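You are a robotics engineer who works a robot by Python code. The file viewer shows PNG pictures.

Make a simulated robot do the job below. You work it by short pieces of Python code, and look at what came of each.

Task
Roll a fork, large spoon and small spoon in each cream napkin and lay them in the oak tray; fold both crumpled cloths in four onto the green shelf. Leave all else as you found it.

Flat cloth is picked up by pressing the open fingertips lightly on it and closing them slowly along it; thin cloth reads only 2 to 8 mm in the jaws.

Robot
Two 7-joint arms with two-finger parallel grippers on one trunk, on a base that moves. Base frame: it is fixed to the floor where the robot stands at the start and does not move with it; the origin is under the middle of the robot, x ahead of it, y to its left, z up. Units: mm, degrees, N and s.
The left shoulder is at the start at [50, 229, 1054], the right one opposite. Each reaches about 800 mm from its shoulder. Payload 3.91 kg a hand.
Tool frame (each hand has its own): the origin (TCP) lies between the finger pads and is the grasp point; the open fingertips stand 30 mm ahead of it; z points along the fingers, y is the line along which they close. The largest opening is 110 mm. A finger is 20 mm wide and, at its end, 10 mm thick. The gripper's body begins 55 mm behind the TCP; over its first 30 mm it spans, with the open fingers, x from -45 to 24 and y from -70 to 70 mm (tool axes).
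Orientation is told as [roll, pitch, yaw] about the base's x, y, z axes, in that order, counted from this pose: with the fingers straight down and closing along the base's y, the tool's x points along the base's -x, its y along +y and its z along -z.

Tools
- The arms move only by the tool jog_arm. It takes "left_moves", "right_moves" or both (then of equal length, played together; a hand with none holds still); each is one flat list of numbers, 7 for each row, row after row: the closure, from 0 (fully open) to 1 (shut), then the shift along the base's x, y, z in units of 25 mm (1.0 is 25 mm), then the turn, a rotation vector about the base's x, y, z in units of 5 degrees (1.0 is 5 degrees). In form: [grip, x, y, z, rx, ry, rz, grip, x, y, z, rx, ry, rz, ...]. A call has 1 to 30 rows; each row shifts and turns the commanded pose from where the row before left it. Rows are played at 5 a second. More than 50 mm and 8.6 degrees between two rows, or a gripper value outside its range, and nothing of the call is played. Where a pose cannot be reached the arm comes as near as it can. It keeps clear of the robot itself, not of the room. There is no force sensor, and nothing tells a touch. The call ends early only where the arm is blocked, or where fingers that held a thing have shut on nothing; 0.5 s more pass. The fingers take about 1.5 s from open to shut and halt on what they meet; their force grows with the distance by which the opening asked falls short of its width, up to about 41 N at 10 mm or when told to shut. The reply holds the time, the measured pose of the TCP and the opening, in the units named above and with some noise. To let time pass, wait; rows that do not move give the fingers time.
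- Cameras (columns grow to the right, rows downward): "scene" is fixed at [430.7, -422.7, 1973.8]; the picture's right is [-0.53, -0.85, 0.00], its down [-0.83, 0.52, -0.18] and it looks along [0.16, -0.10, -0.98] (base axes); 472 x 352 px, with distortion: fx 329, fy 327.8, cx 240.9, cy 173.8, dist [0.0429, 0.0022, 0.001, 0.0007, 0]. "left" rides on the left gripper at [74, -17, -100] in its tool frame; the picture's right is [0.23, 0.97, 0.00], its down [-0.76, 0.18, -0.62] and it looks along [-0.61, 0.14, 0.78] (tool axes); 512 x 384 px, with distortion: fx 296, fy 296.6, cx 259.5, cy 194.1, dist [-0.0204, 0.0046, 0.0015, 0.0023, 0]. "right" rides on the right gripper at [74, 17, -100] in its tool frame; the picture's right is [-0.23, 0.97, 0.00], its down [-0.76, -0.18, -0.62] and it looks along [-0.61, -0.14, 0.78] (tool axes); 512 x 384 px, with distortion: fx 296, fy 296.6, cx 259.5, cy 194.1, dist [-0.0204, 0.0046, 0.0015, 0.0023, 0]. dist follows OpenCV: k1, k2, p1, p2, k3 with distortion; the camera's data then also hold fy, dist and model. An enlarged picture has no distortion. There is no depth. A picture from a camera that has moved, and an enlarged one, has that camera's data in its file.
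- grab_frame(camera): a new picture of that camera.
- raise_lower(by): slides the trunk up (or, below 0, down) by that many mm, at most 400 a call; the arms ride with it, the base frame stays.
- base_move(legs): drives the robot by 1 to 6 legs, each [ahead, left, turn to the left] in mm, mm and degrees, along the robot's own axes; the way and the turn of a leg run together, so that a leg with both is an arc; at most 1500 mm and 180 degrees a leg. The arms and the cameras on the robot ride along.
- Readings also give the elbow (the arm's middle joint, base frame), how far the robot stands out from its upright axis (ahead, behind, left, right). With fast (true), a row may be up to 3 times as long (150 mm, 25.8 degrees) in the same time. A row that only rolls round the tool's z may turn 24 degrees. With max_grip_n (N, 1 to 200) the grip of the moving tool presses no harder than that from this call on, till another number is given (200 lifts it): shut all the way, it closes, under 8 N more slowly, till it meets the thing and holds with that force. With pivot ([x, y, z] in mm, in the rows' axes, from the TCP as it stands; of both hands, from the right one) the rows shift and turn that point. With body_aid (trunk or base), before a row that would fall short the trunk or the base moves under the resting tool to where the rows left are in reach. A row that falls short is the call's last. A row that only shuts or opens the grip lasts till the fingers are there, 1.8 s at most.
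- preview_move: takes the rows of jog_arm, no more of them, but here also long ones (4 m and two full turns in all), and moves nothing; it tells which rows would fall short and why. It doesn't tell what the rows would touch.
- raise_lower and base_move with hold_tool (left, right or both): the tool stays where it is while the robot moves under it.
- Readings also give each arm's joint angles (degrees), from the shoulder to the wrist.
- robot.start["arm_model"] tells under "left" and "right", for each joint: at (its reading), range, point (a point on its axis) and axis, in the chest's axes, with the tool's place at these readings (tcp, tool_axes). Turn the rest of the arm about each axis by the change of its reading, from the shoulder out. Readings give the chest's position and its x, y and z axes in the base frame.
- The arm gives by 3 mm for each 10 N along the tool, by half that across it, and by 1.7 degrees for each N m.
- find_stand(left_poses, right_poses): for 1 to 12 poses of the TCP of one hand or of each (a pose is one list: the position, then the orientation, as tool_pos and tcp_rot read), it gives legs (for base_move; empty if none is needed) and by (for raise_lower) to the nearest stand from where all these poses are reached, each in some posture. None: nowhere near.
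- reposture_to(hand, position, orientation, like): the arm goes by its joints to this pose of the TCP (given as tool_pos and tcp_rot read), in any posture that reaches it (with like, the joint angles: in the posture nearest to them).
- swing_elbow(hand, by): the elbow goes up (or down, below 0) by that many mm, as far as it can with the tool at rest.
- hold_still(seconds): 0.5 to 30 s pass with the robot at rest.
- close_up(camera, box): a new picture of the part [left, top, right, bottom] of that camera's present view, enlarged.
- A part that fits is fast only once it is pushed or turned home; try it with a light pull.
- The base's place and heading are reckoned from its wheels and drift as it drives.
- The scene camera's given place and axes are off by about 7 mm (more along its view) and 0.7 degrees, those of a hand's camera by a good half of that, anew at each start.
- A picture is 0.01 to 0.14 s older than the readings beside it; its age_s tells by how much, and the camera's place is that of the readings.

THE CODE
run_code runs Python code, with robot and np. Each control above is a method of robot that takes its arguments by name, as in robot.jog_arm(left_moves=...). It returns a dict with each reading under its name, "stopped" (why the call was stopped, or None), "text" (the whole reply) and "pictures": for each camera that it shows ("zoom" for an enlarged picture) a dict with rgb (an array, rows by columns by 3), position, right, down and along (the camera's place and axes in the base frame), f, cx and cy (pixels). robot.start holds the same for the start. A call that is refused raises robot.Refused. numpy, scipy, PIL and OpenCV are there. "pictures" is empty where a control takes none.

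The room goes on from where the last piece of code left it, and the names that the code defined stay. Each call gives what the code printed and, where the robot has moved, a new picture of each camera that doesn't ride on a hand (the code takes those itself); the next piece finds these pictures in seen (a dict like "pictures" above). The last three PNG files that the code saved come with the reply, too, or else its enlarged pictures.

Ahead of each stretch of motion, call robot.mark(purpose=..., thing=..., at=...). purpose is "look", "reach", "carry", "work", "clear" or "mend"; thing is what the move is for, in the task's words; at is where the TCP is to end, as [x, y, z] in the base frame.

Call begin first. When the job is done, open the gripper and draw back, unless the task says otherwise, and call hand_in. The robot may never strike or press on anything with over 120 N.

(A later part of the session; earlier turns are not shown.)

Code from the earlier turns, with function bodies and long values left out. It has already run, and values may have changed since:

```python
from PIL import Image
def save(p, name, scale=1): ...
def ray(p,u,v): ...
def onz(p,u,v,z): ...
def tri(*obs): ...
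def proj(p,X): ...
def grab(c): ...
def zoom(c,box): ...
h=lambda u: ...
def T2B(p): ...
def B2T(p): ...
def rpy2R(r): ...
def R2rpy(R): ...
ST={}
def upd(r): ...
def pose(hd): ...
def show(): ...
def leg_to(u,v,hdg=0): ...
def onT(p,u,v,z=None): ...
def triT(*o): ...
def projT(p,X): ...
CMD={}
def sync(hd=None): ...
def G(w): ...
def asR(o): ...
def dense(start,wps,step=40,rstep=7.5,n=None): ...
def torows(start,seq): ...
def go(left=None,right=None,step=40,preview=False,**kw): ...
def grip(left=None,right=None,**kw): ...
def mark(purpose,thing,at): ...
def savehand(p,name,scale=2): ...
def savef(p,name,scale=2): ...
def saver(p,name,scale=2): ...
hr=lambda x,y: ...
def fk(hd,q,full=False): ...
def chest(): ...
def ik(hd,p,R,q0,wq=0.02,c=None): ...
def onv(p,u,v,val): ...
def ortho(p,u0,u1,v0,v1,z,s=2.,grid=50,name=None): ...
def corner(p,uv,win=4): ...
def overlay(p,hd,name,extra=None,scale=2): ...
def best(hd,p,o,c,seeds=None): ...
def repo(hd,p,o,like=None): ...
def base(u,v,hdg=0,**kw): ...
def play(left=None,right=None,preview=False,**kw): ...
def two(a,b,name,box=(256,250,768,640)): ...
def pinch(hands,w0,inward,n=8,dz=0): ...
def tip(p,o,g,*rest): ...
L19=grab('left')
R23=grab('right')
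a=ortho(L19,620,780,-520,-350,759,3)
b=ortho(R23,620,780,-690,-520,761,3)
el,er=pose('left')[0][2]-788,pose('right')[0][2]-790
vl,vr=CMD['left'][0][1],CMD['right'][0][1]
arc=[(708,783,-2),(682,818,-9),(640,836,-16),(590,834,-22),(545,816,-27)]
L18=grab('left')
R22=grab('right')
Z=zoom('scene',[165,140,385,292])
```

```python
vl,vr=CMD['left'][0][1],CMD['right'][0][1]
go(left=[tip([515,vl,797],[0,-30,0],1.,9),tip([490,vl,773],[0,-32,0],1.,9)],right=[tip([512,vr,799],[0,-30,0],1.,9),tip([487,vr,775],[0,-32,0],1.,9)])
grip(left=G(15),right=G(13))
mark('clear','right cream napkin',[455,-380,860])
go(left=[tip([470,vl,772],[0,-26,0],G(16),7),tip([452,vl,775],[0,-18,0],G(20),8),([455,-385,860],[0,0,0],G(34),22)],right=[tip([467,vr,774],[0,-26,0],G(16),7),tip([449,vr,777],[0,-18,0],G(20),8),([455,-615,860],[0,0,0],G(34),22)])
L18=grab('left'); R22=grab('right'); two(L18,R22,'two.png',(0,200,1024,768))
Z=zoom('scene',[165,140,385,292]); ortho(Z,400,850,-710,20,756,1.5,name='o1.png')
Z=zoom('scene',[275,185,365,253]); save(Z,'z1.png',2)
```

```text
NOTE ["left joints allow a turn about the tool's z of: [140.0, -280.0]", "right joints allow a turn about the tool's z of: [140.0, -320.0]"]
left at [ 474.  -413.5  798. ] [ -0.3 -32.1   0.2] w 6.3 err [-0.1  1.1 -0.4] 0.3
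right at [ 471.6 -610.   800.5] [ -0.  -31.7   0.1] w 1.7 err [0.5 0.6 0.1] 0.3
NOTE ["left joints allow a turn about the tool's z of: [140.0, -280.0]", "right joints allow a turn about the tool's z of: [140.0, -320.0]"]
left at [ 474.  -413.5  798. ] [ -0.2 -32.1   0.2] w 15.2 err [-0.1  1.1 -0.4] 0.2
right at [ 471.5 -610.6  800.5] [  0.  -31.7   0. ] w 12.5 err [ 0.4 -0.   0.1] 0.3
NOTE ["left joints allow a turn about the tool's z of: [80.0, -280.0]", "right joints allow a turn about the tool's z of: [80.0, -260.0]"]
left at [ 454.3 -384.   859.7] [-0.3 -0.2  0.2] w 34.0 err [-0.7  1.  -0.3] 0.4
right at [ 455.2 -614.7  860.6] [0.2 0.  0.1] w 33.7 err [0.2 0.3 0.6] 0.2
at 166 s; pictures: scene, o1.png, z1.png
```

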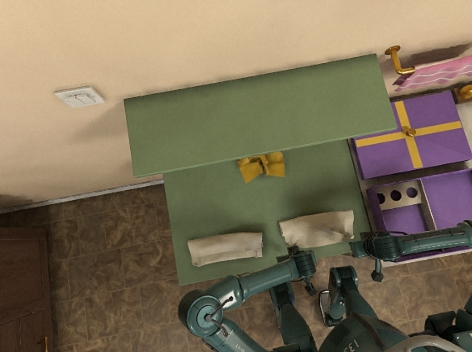

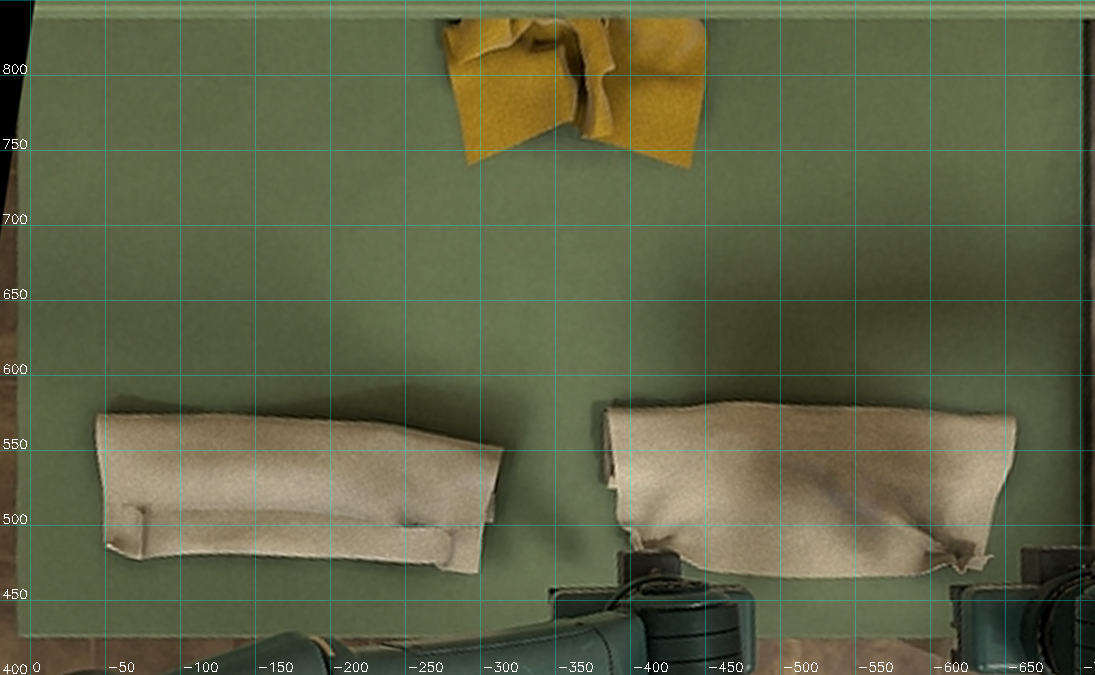

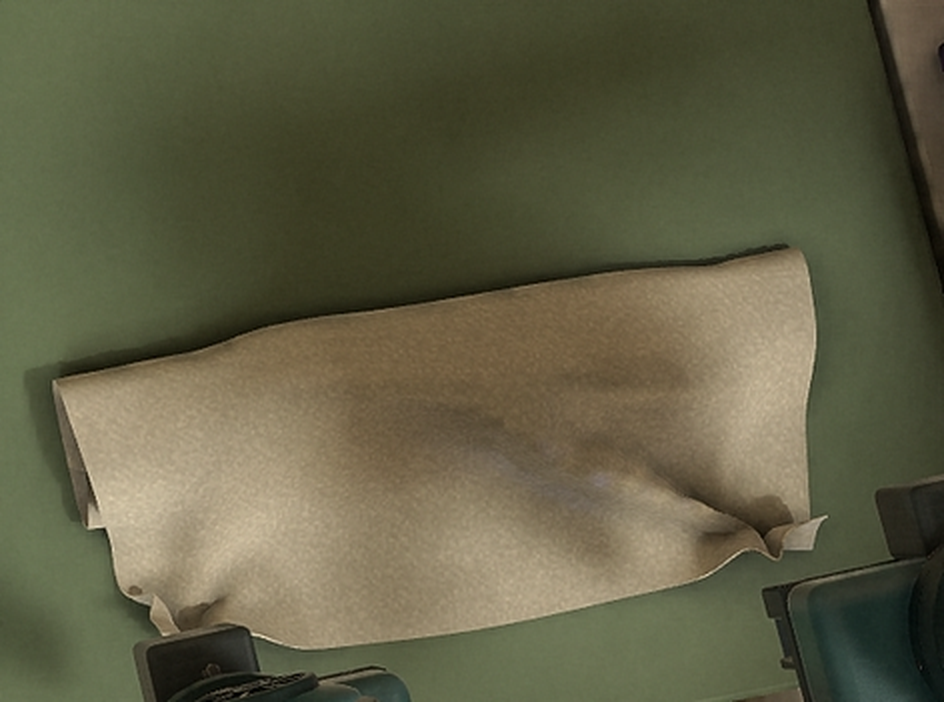

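```python
mark('reach','napkin rolls',[557,-503,850])
go(left=[([540,-345,840],[0,-12,88],G(70))],right=[([557,-503,850],[0,0,90],G(72))])
Z=zoom('left',[150,40,400,228]); saver(Z,'z1.png')
R24=grab('right'); saver(R24,'right.png'); ortho(R24,440,640,-600,-340,765,3,name='o2.png')
```

```text
NOTE ["left joints allow a turn about the tool's z of: [150.0, -190.0]", "right joints allow a turn about the tool's z of: [180.0, -160.0]"]
left at [ 538.1 -343.4  839.1] [ -1.  -11.1  86.9] w 69.6 err [-1.9  1.6 -0.9] 1.9
right at [ 561.  -505.6  850.3] [ 0.7 -0.8 89.5] w 71.6 err [ 4.  -2.6  0.3] 1.2
at 169 s; pictures: scene, z1.png, right.png, o2.png
```

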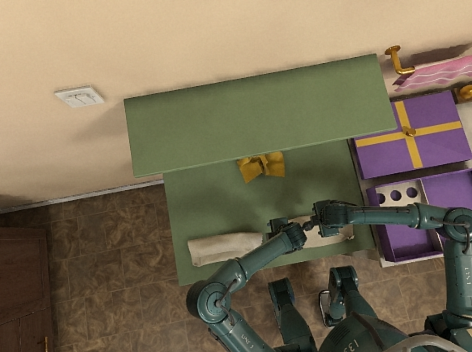

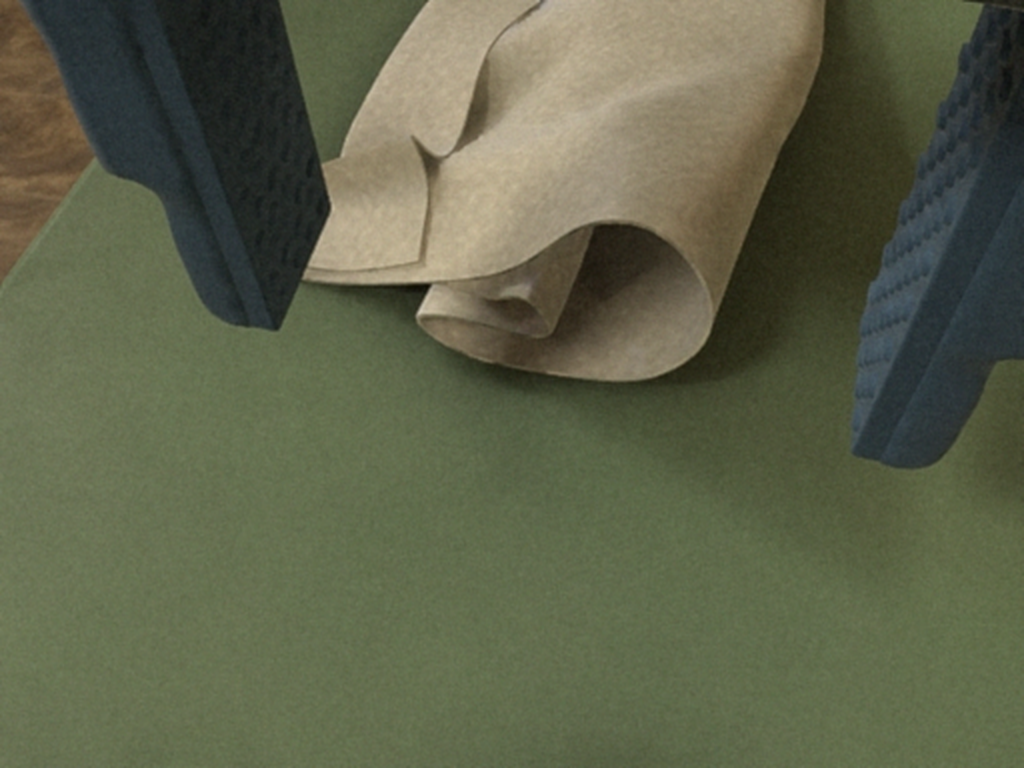

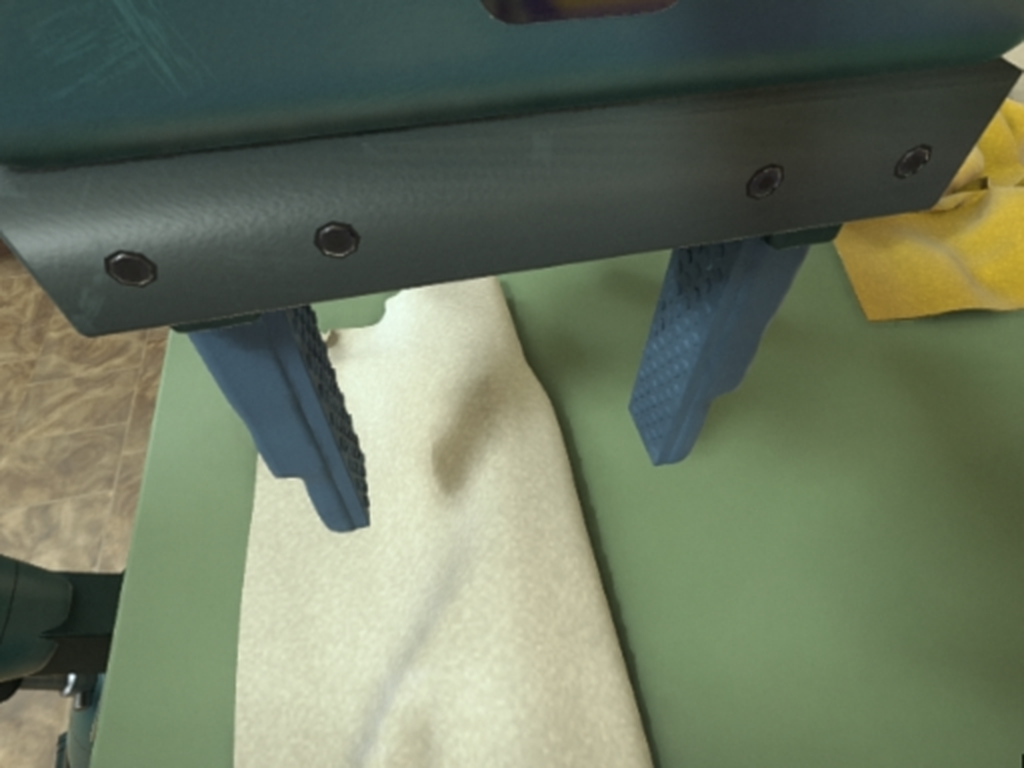

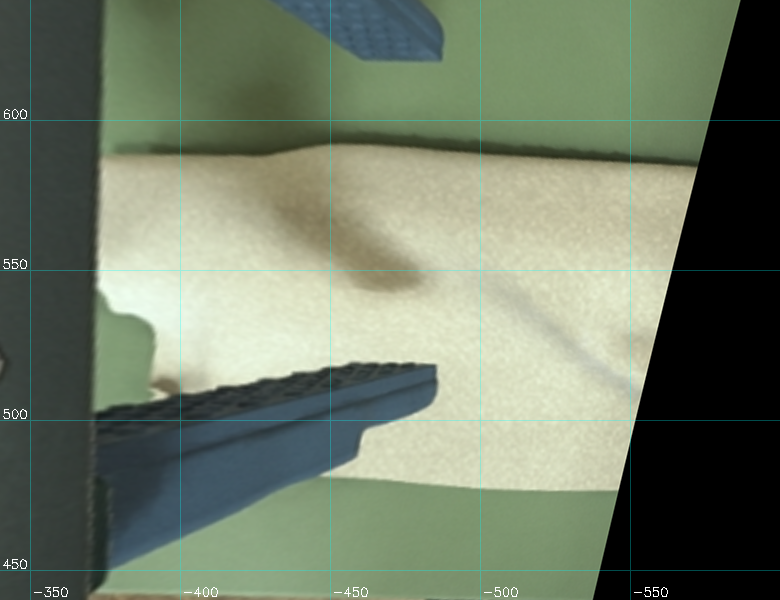

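```python
go(left=[([540,-300,845],[0,-8,88],G(76),30),([546,-180,845],[0,0,87],G(80))],force=True)
go(right=[([559,-503,812],[0,0,88],G(72),18),([559,-503,794],[0,0,88],G(72),8)])
R25=grab('right'); saver(R25,'right.png'); L20=grab('left'); ortho(L20,440,640,-300,-30,765,3,name='o2.png')
Z=zoom('scene',[165,140,385,292]); ortho(Z,400,850,-710,20,756,1.5,name='o1.png')
```

```text
NOTE ["left joints allow a turn about the tool's z of: [120.0, -220.0]"]
left at [ 545.5 -179.5  844.1] [ 0.2  0.1 86.8] w 79.5 err [-0.5  0.5 -0.9] 0.3
NOTE ["right joints allow a turn about the tool's z of: [180.0, -160.0]"]
right at [ 559.5 -503.3  794.3] [-0.1  0.  88. ] w 71.6 err [ 0.5 -0.3  0.3] 0.1
at 172 s; pictures: scene, right.png, o2.png, o1.png
```

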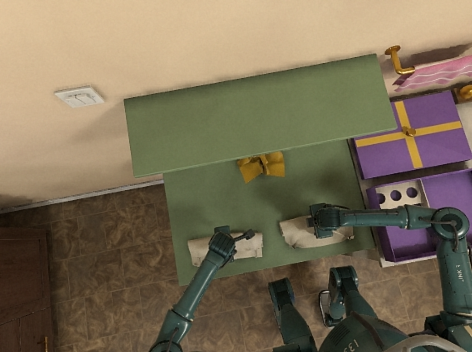

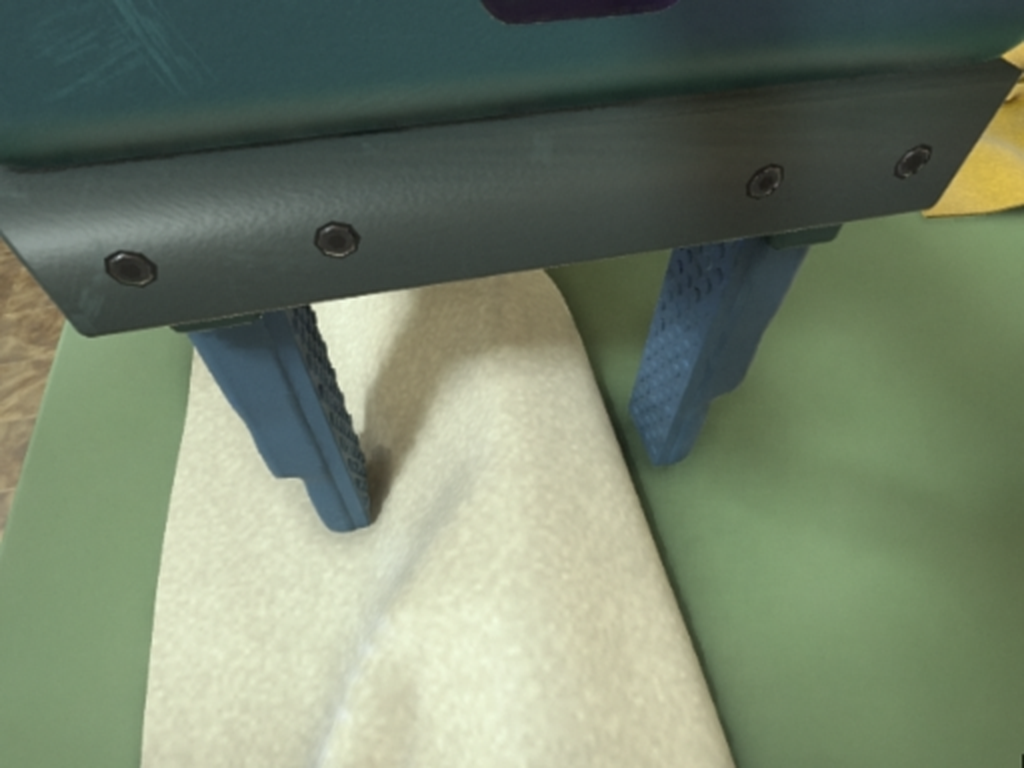

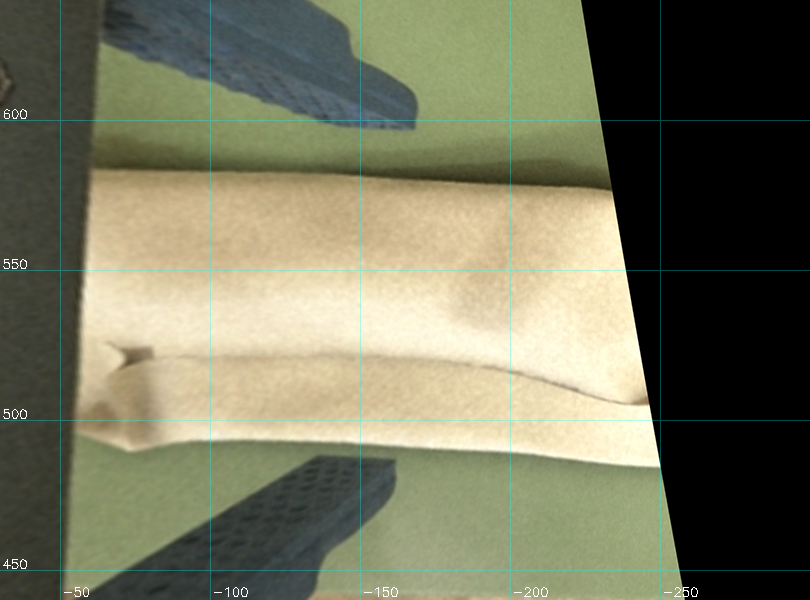

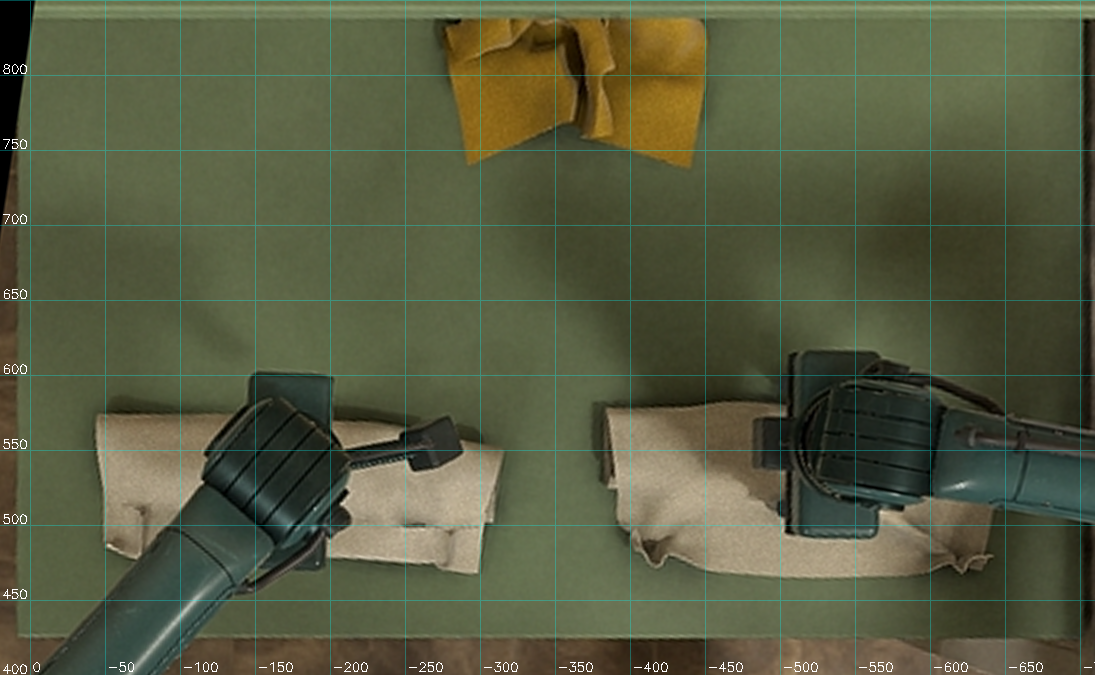

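```python
mark('work','napkin rolls',[559,-503,794])
p0,R0_,_=CMD['right']
sr=[(p0,R0_,G(w)) for w in (64,56,48,40,32,24,16,8,0,0,0)]
sl=dense(CMD['left'],[([590,-160,815],[0,0,88],G(108),12),([590,-160,797],[0,0,88],G(108),5)],n=11)
play(left=sl,right=sr,max_grip_n=22)
R25=grab('right'); L20=grab('left'); two(L20,R25,'two.png',(0,200,1024,768))
Z=zoom('scene',[165,140,385,292]); ortho(Z,400,850,-710,20,756,1.5,name='o1.png')
```

```text
NOTE ["left joints allow a turn about the tool's z of: [110.0, -230.0]", "right joints allow a turn about the tool's z of: [180.0, -160.0]"]
left at [ 590.1 -160.1  796.4] [ 0.1  0.  87.8] w 106.6 err [ 0.1 -0.1 -0.6] 0.2
right at [ 559.9 -503.3  794.2] [-0.3  0.  88. ] w 9.2 err [ 0.9 -0.3  0.2] 0.3
at 176 s; pictures: scene, o1.png
```

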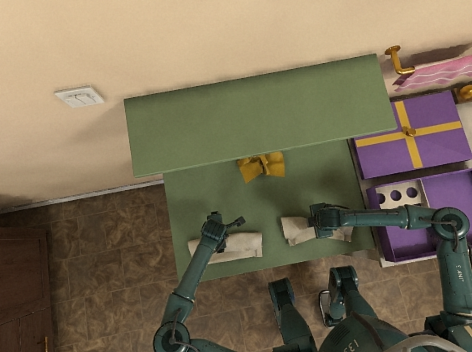

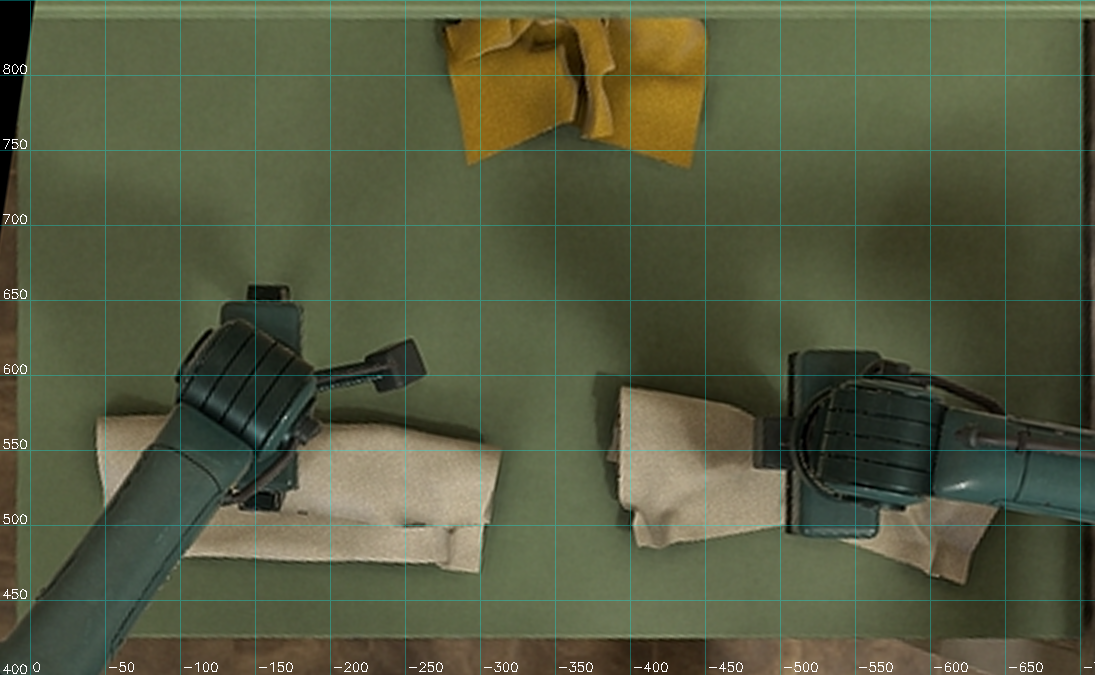

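View /workdir/runs/start0/two.png

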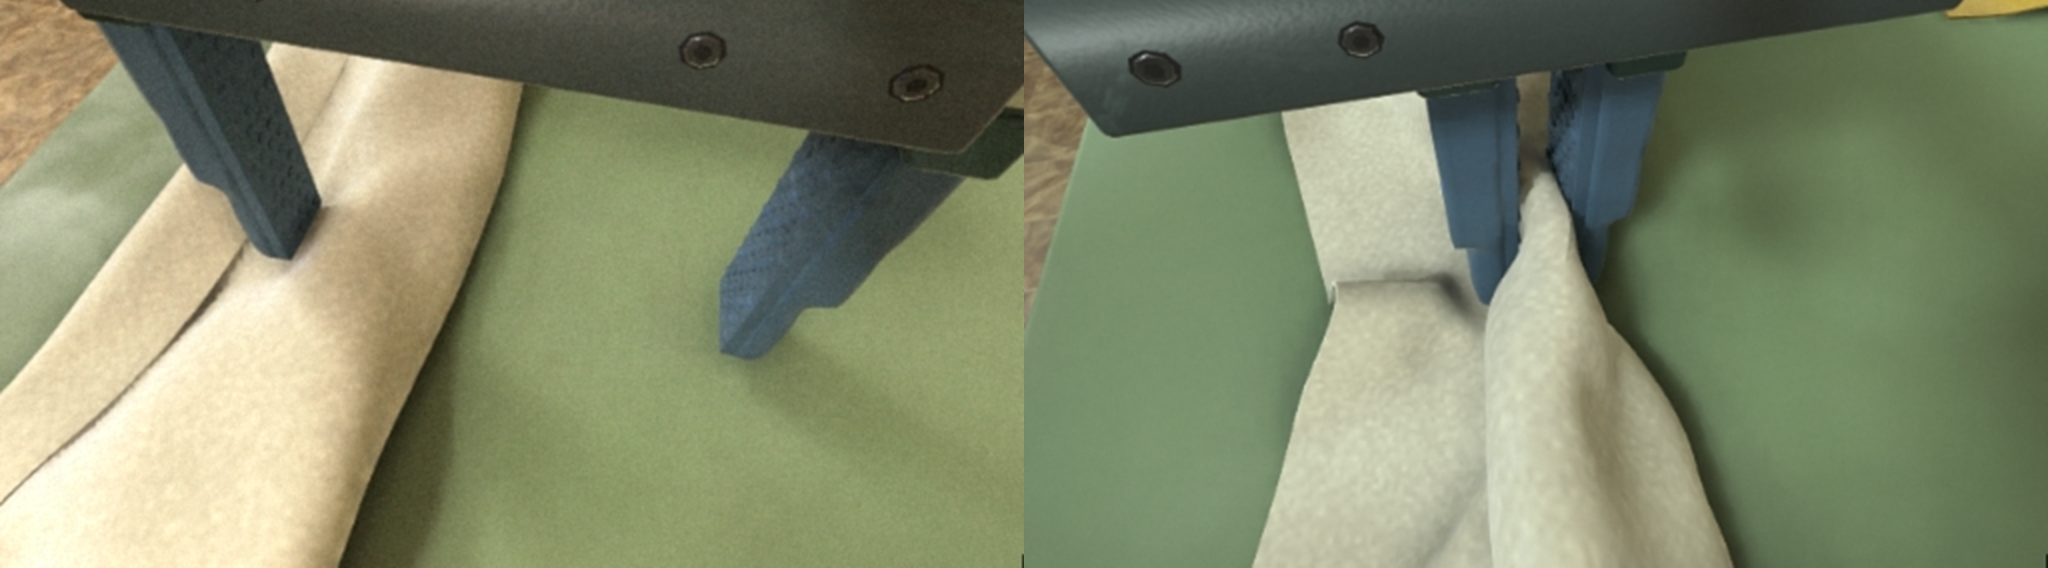

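```python
sl=dense(CMD['left'],[([578,-160,794.5],[0,0,88],G(108),6),([540,-160,794.5],[0,0,88],G(108),7)],n=9)
sr=dense(CMD['right'],[([559,-503,870],[0,0,88],1.,9)],n=9)
play(left=sl,right=sr)
R25=grab('right'); L20=grab('left'); two(L20,R25,'two2.png',(0,200,900,768))
Z=zoom('scene',[165,140,385,292]); ortho(Z,400,850,-710,20,756,1.5,name='o1.png')
```

```text
NOTE ["left joints allow a turn about the tool's z of: [120.0, -220.0]", "right joints allow a turn about the tool's z of: [180.0, -160.0]"]
left at [ 539.8 -159.9  794.1] [ 0.1  0.1 87.7] w 106.6 err [-0.2  0.1 -0.4] 0.3
right at [ 559.5 -503.   869.8] [-0.1  0.  88. ] w 6.6 err [ 0.5 -0.  -0.2] 0.1
at 181 s; pictures: scene, two2.png, o1.png
```

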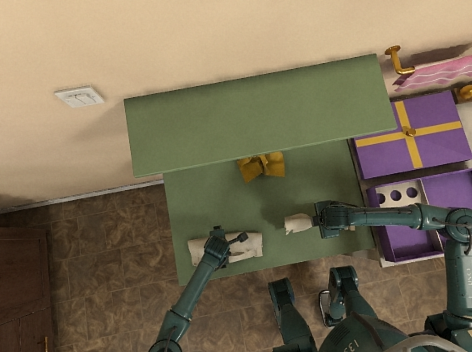

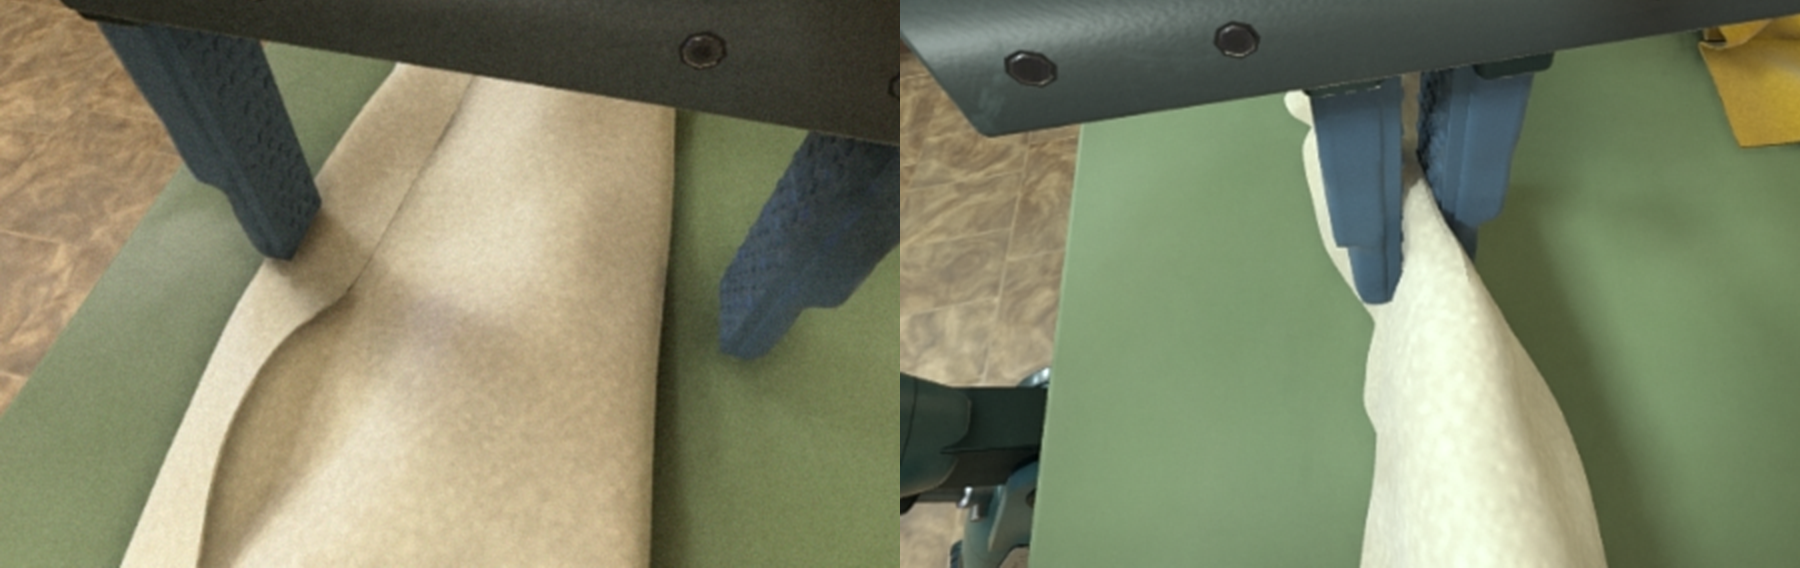

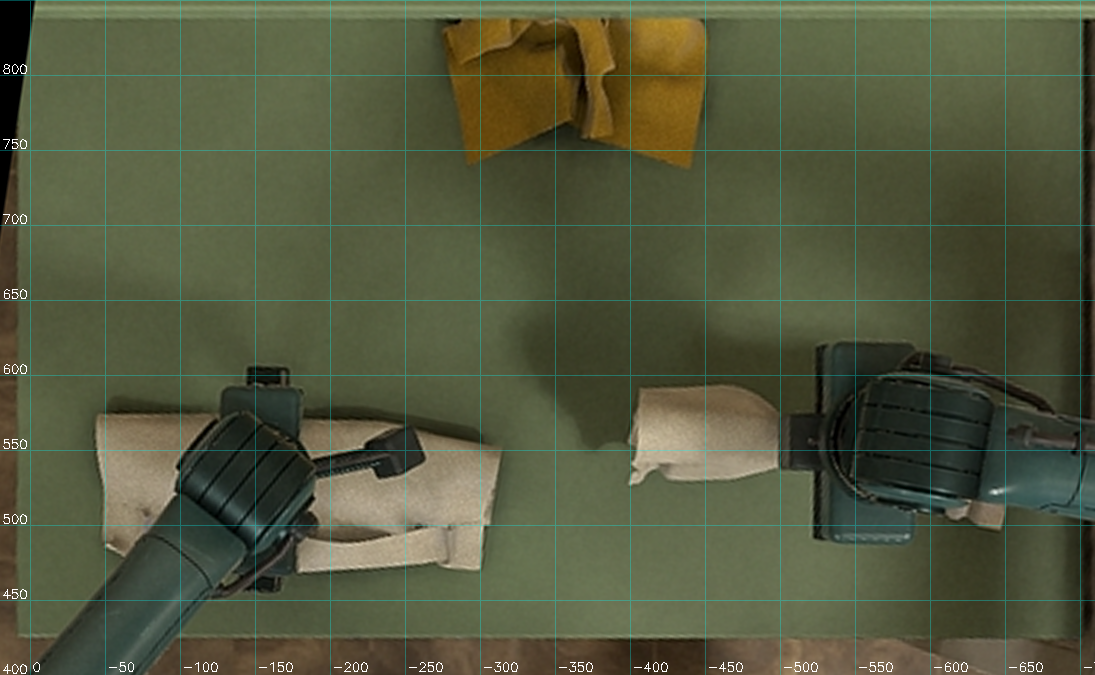

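```python
ortho(L20,440,620,-260,-60,765,4,name='o2.png')
Z=zoom('scene',[180,215,270,283]); save(Z,'z1.png',2)
```

```text
at 181 s; pictures: o2.png, z1.png
```

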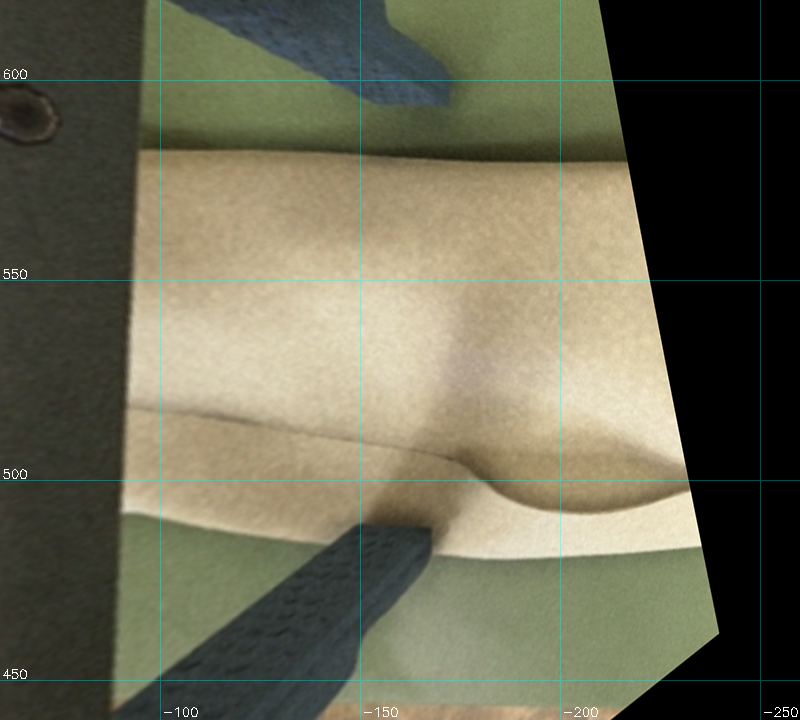

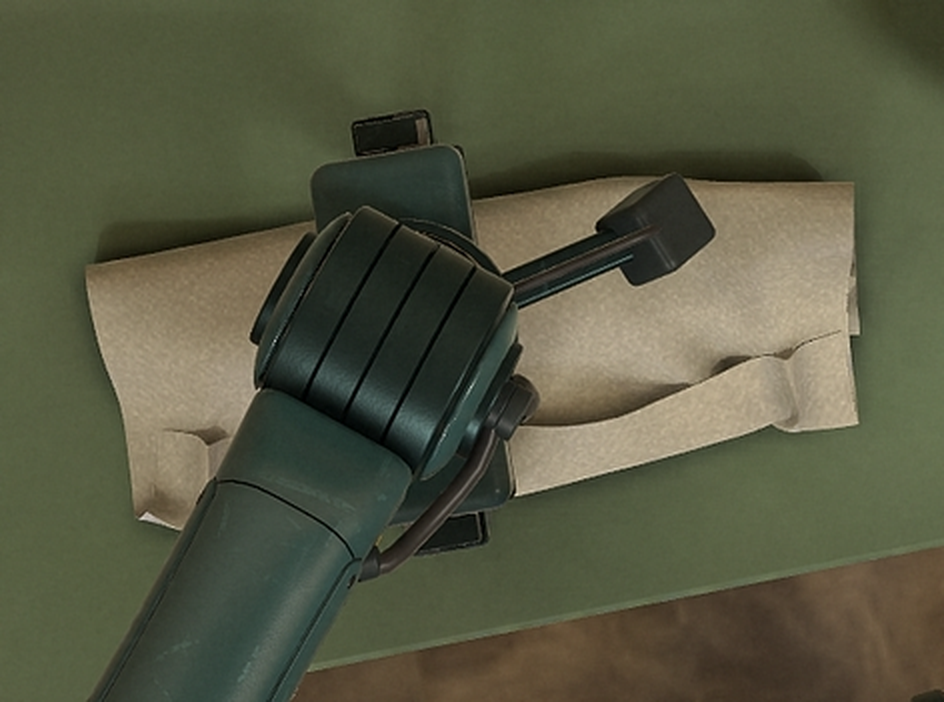

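```python
mark('mend','left cream napkin',[530,-198,793])
go(left=[([546,-168,816],[0,0,88],G(110),12),([570,-198,812],[0,0,88],G(110),14),([571,-198,792.5],[0,0,88],G(110),7),([529,-198,792.5],[0,0,88],G(110),6)])
L20=grab('left'); saver(L20,'left.png')
Z=zoom('scene',[180,215,270,283]); save(Z,'z1.png',2)
```

```text
NOTE ["left joints allow a turn about the tool's z of: [120.0, -210.0]"]
left at [ 528.7 -196.9  791.7] [ 0.1  0.1 87.8] w 109.6 err [-0.3  1.1 -0.8] 0.2
at 184 s; pictures: scene, left.png, z1.png
```

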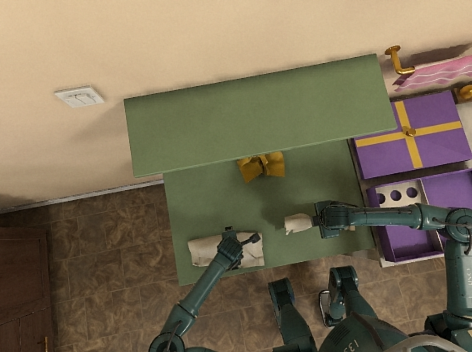

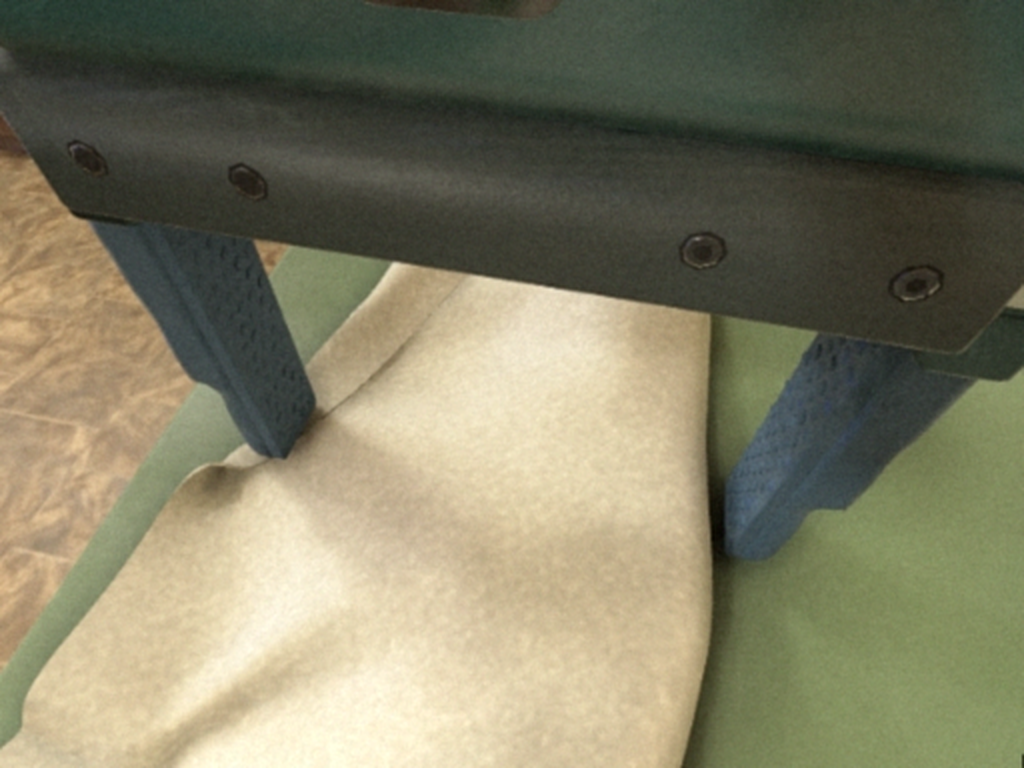

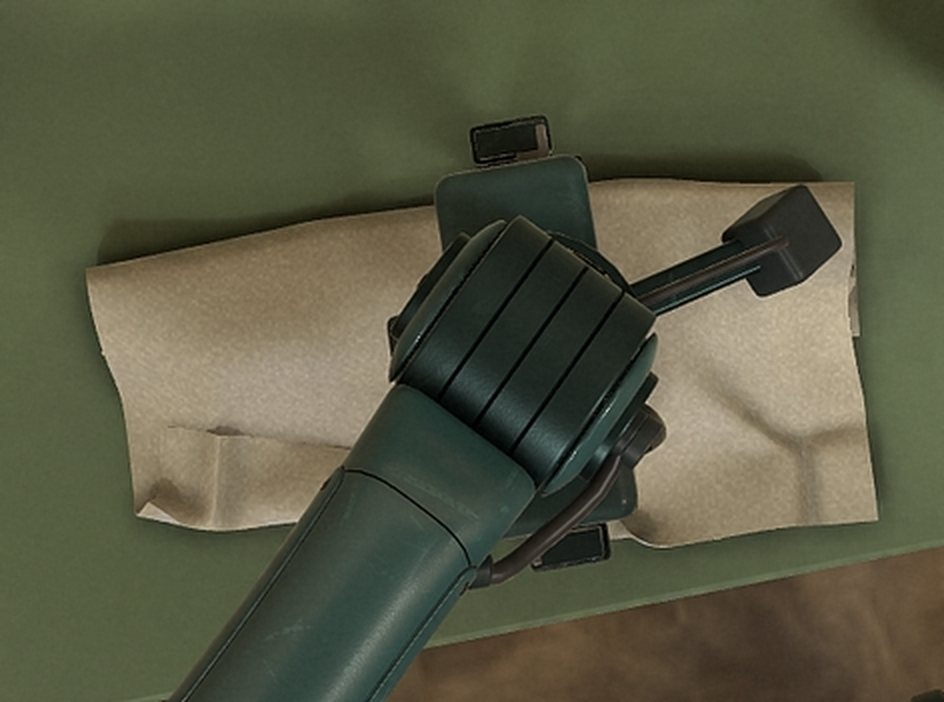

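```python
mark('reach','left napkin roll',[548,-180,815])
go(left=[([529,-196,812],[0,0,88],G(110),10),([548,-180,826],[0,0,87],G(80),10)])
L20=grab('left'); saver(L20,'left.png')
Z=zoom('scene',[180,215,270,283]); save(Z,'z1.png',2)
```

```text
NOTE ["left joints allow a turn about the tool's z of: [120.0, -220.0]"]
left at [ 547.7 -179.6  825.5] [ 0.  -0.1 87. ] w 82.2 err [-0.3  0.4 -0.5] 0.1
at 186 s; pictures: scene, left.png, z1.png
```

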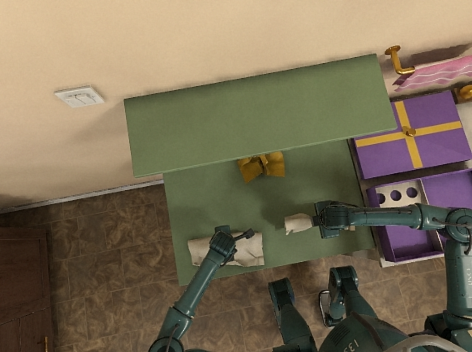

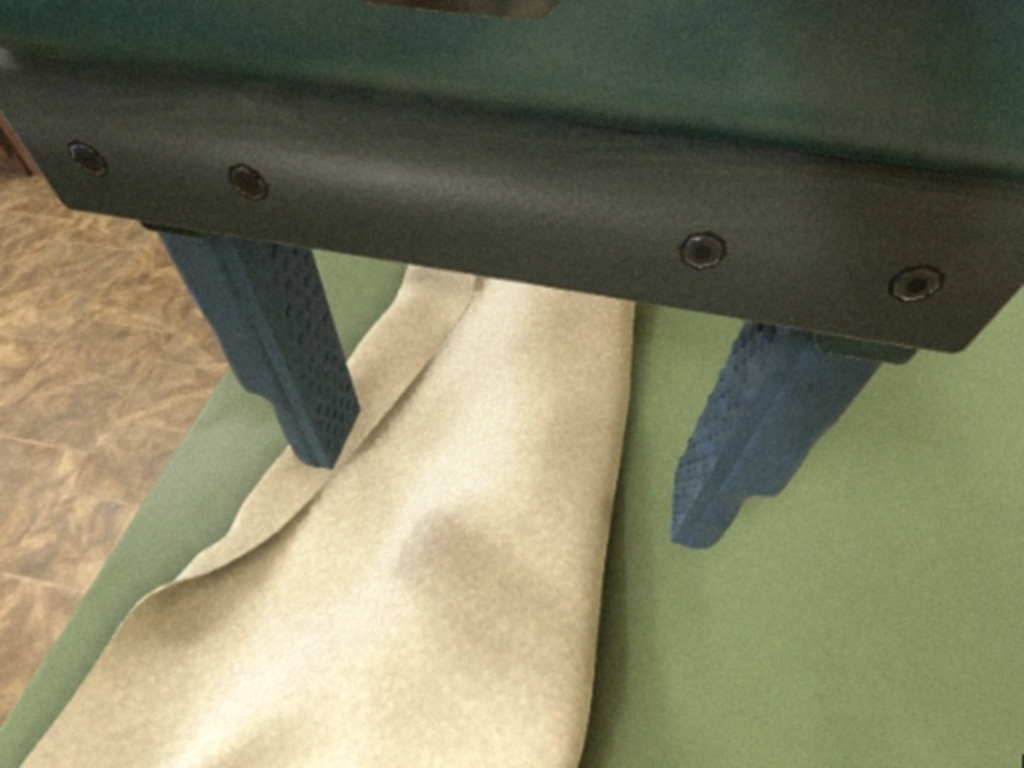

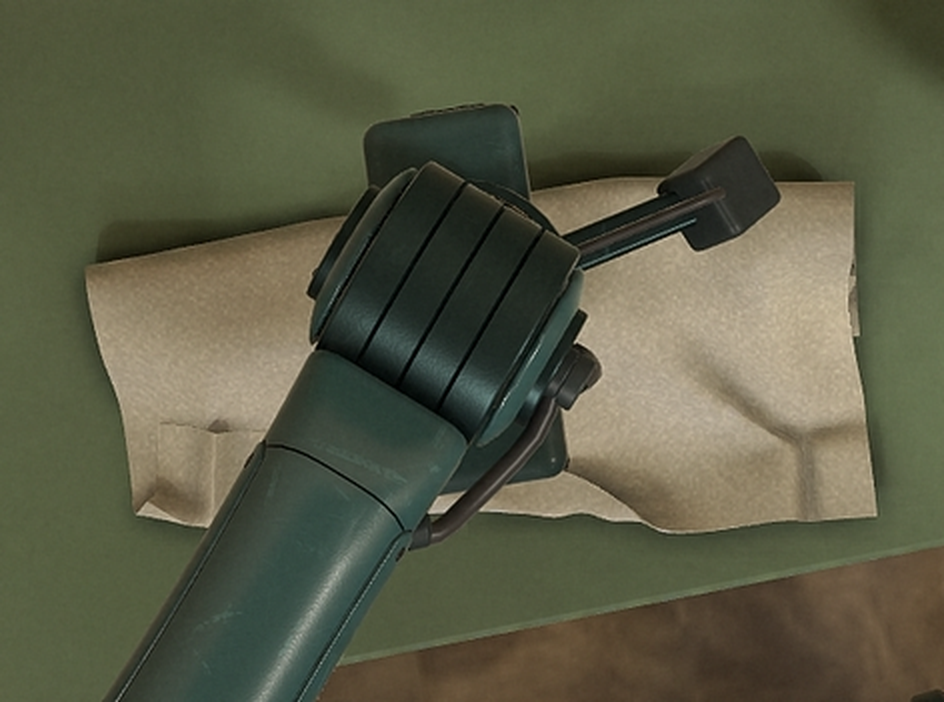

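```python
go(left=[([549,-180,803],[0,0,87],G(74),12),([549,-180,792],[0,0,87],G(74),6)])
p0,R0_,_=CMD['left']
play(left=[(p0,R0_,G(w)) for w in (66,58,50,42,34,26,18,9,0,0,0)],max_grip_n=22)
L20=grab('left'); saver(L20,'left0.png')
mark('carry','napkin rolls',[549,-180,880])
go(left=[([549,-180,880],[0,0,88],1.,10)])
L20=grab('left'); saver(L20,'left.png')
Z=zoom('scene',[165,140,385,292]); ortho(Z,400,850,-710,20,756,1.5,name='o1.png')
```

```text
NOTE ["left joints allow a turn about the tool's z of: [120.0, -220.0]"]
left at [ 548.9 -179.7  791.5] [ 0.1 -0.1 87.1] w 74.2 err [-0.1  0.3 -0.5] 0.2
NOTE ["left joints allow a turn about the tool's z of: [120.0, -220.0]"]
left at [ 548.8 -179.7  792. ] [-0.1 -0.1 87. ] w 8.6 err [-0.2  0.3  0. ] 0.1
NOTE ["left joints allow a turn about the tool's z of: [120.0, -220.0]"]
left at [ 548.9 -179.4  879.6] [ 0.2 -0.3 88. ] w 7.6 err [-0.1  0.6 -0.4] 0.4
at 195 s; pictures: scene, left0.png, left.png, o1.png
```

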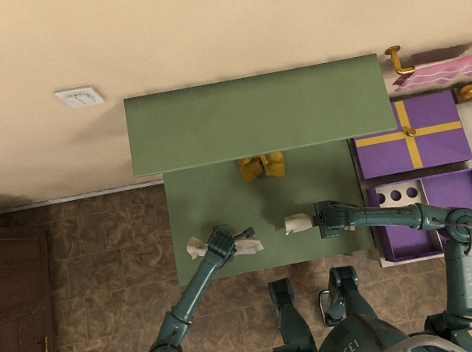

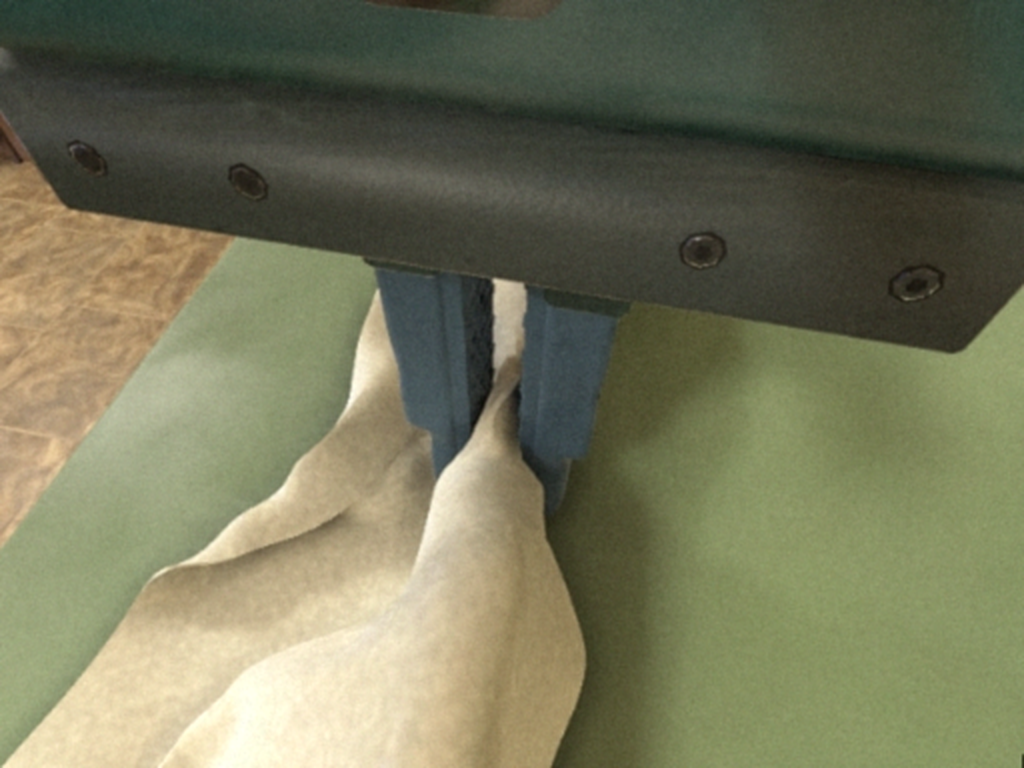

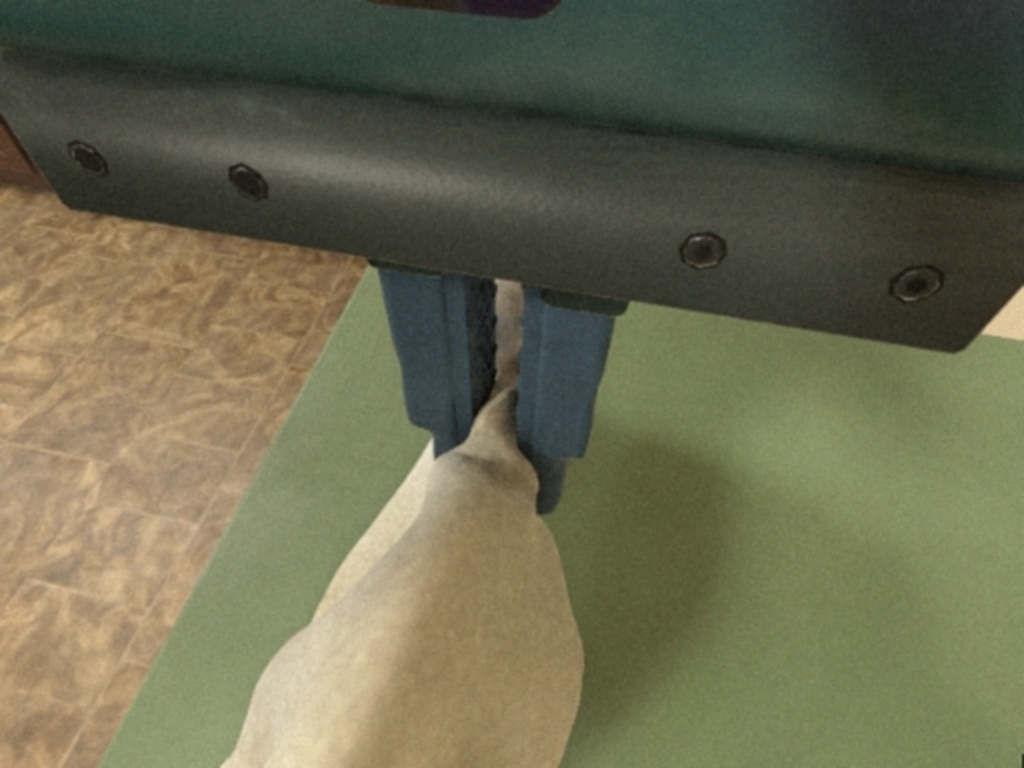

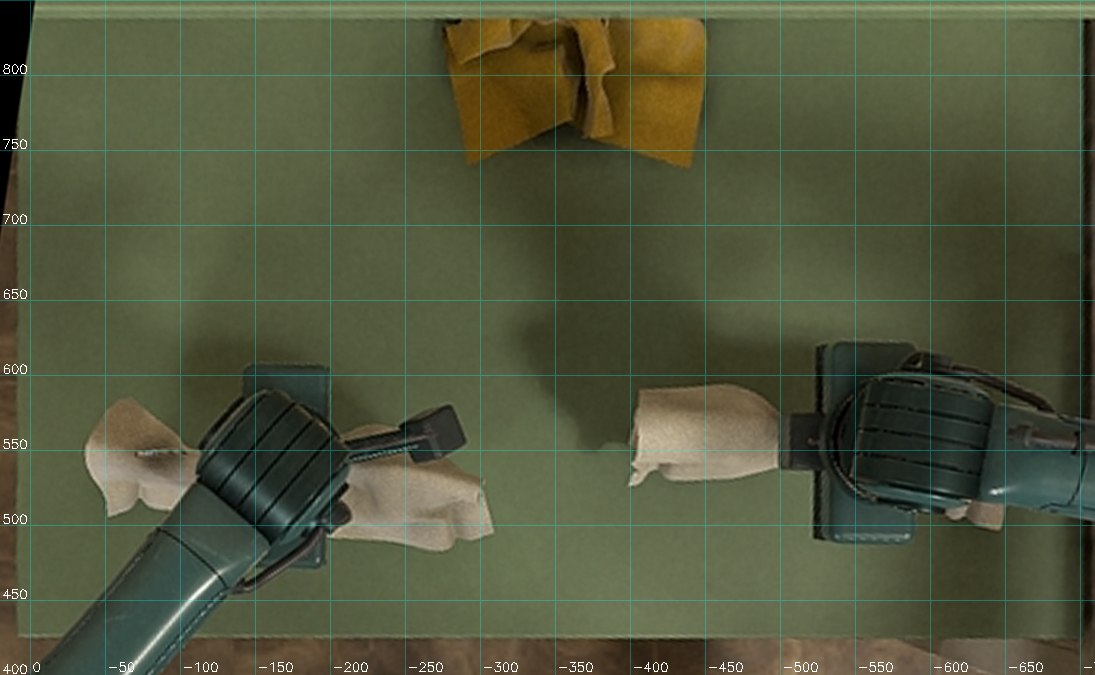

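```python
Z=zoom('scene',[178,222,248,275]); save(Z,'z1.png',2)
Z=zoom('scene',[275,195,365,263]); save(Z,'z2.png',2)
```

```text
at 195 s; pictures: z1.png, z2.png
```

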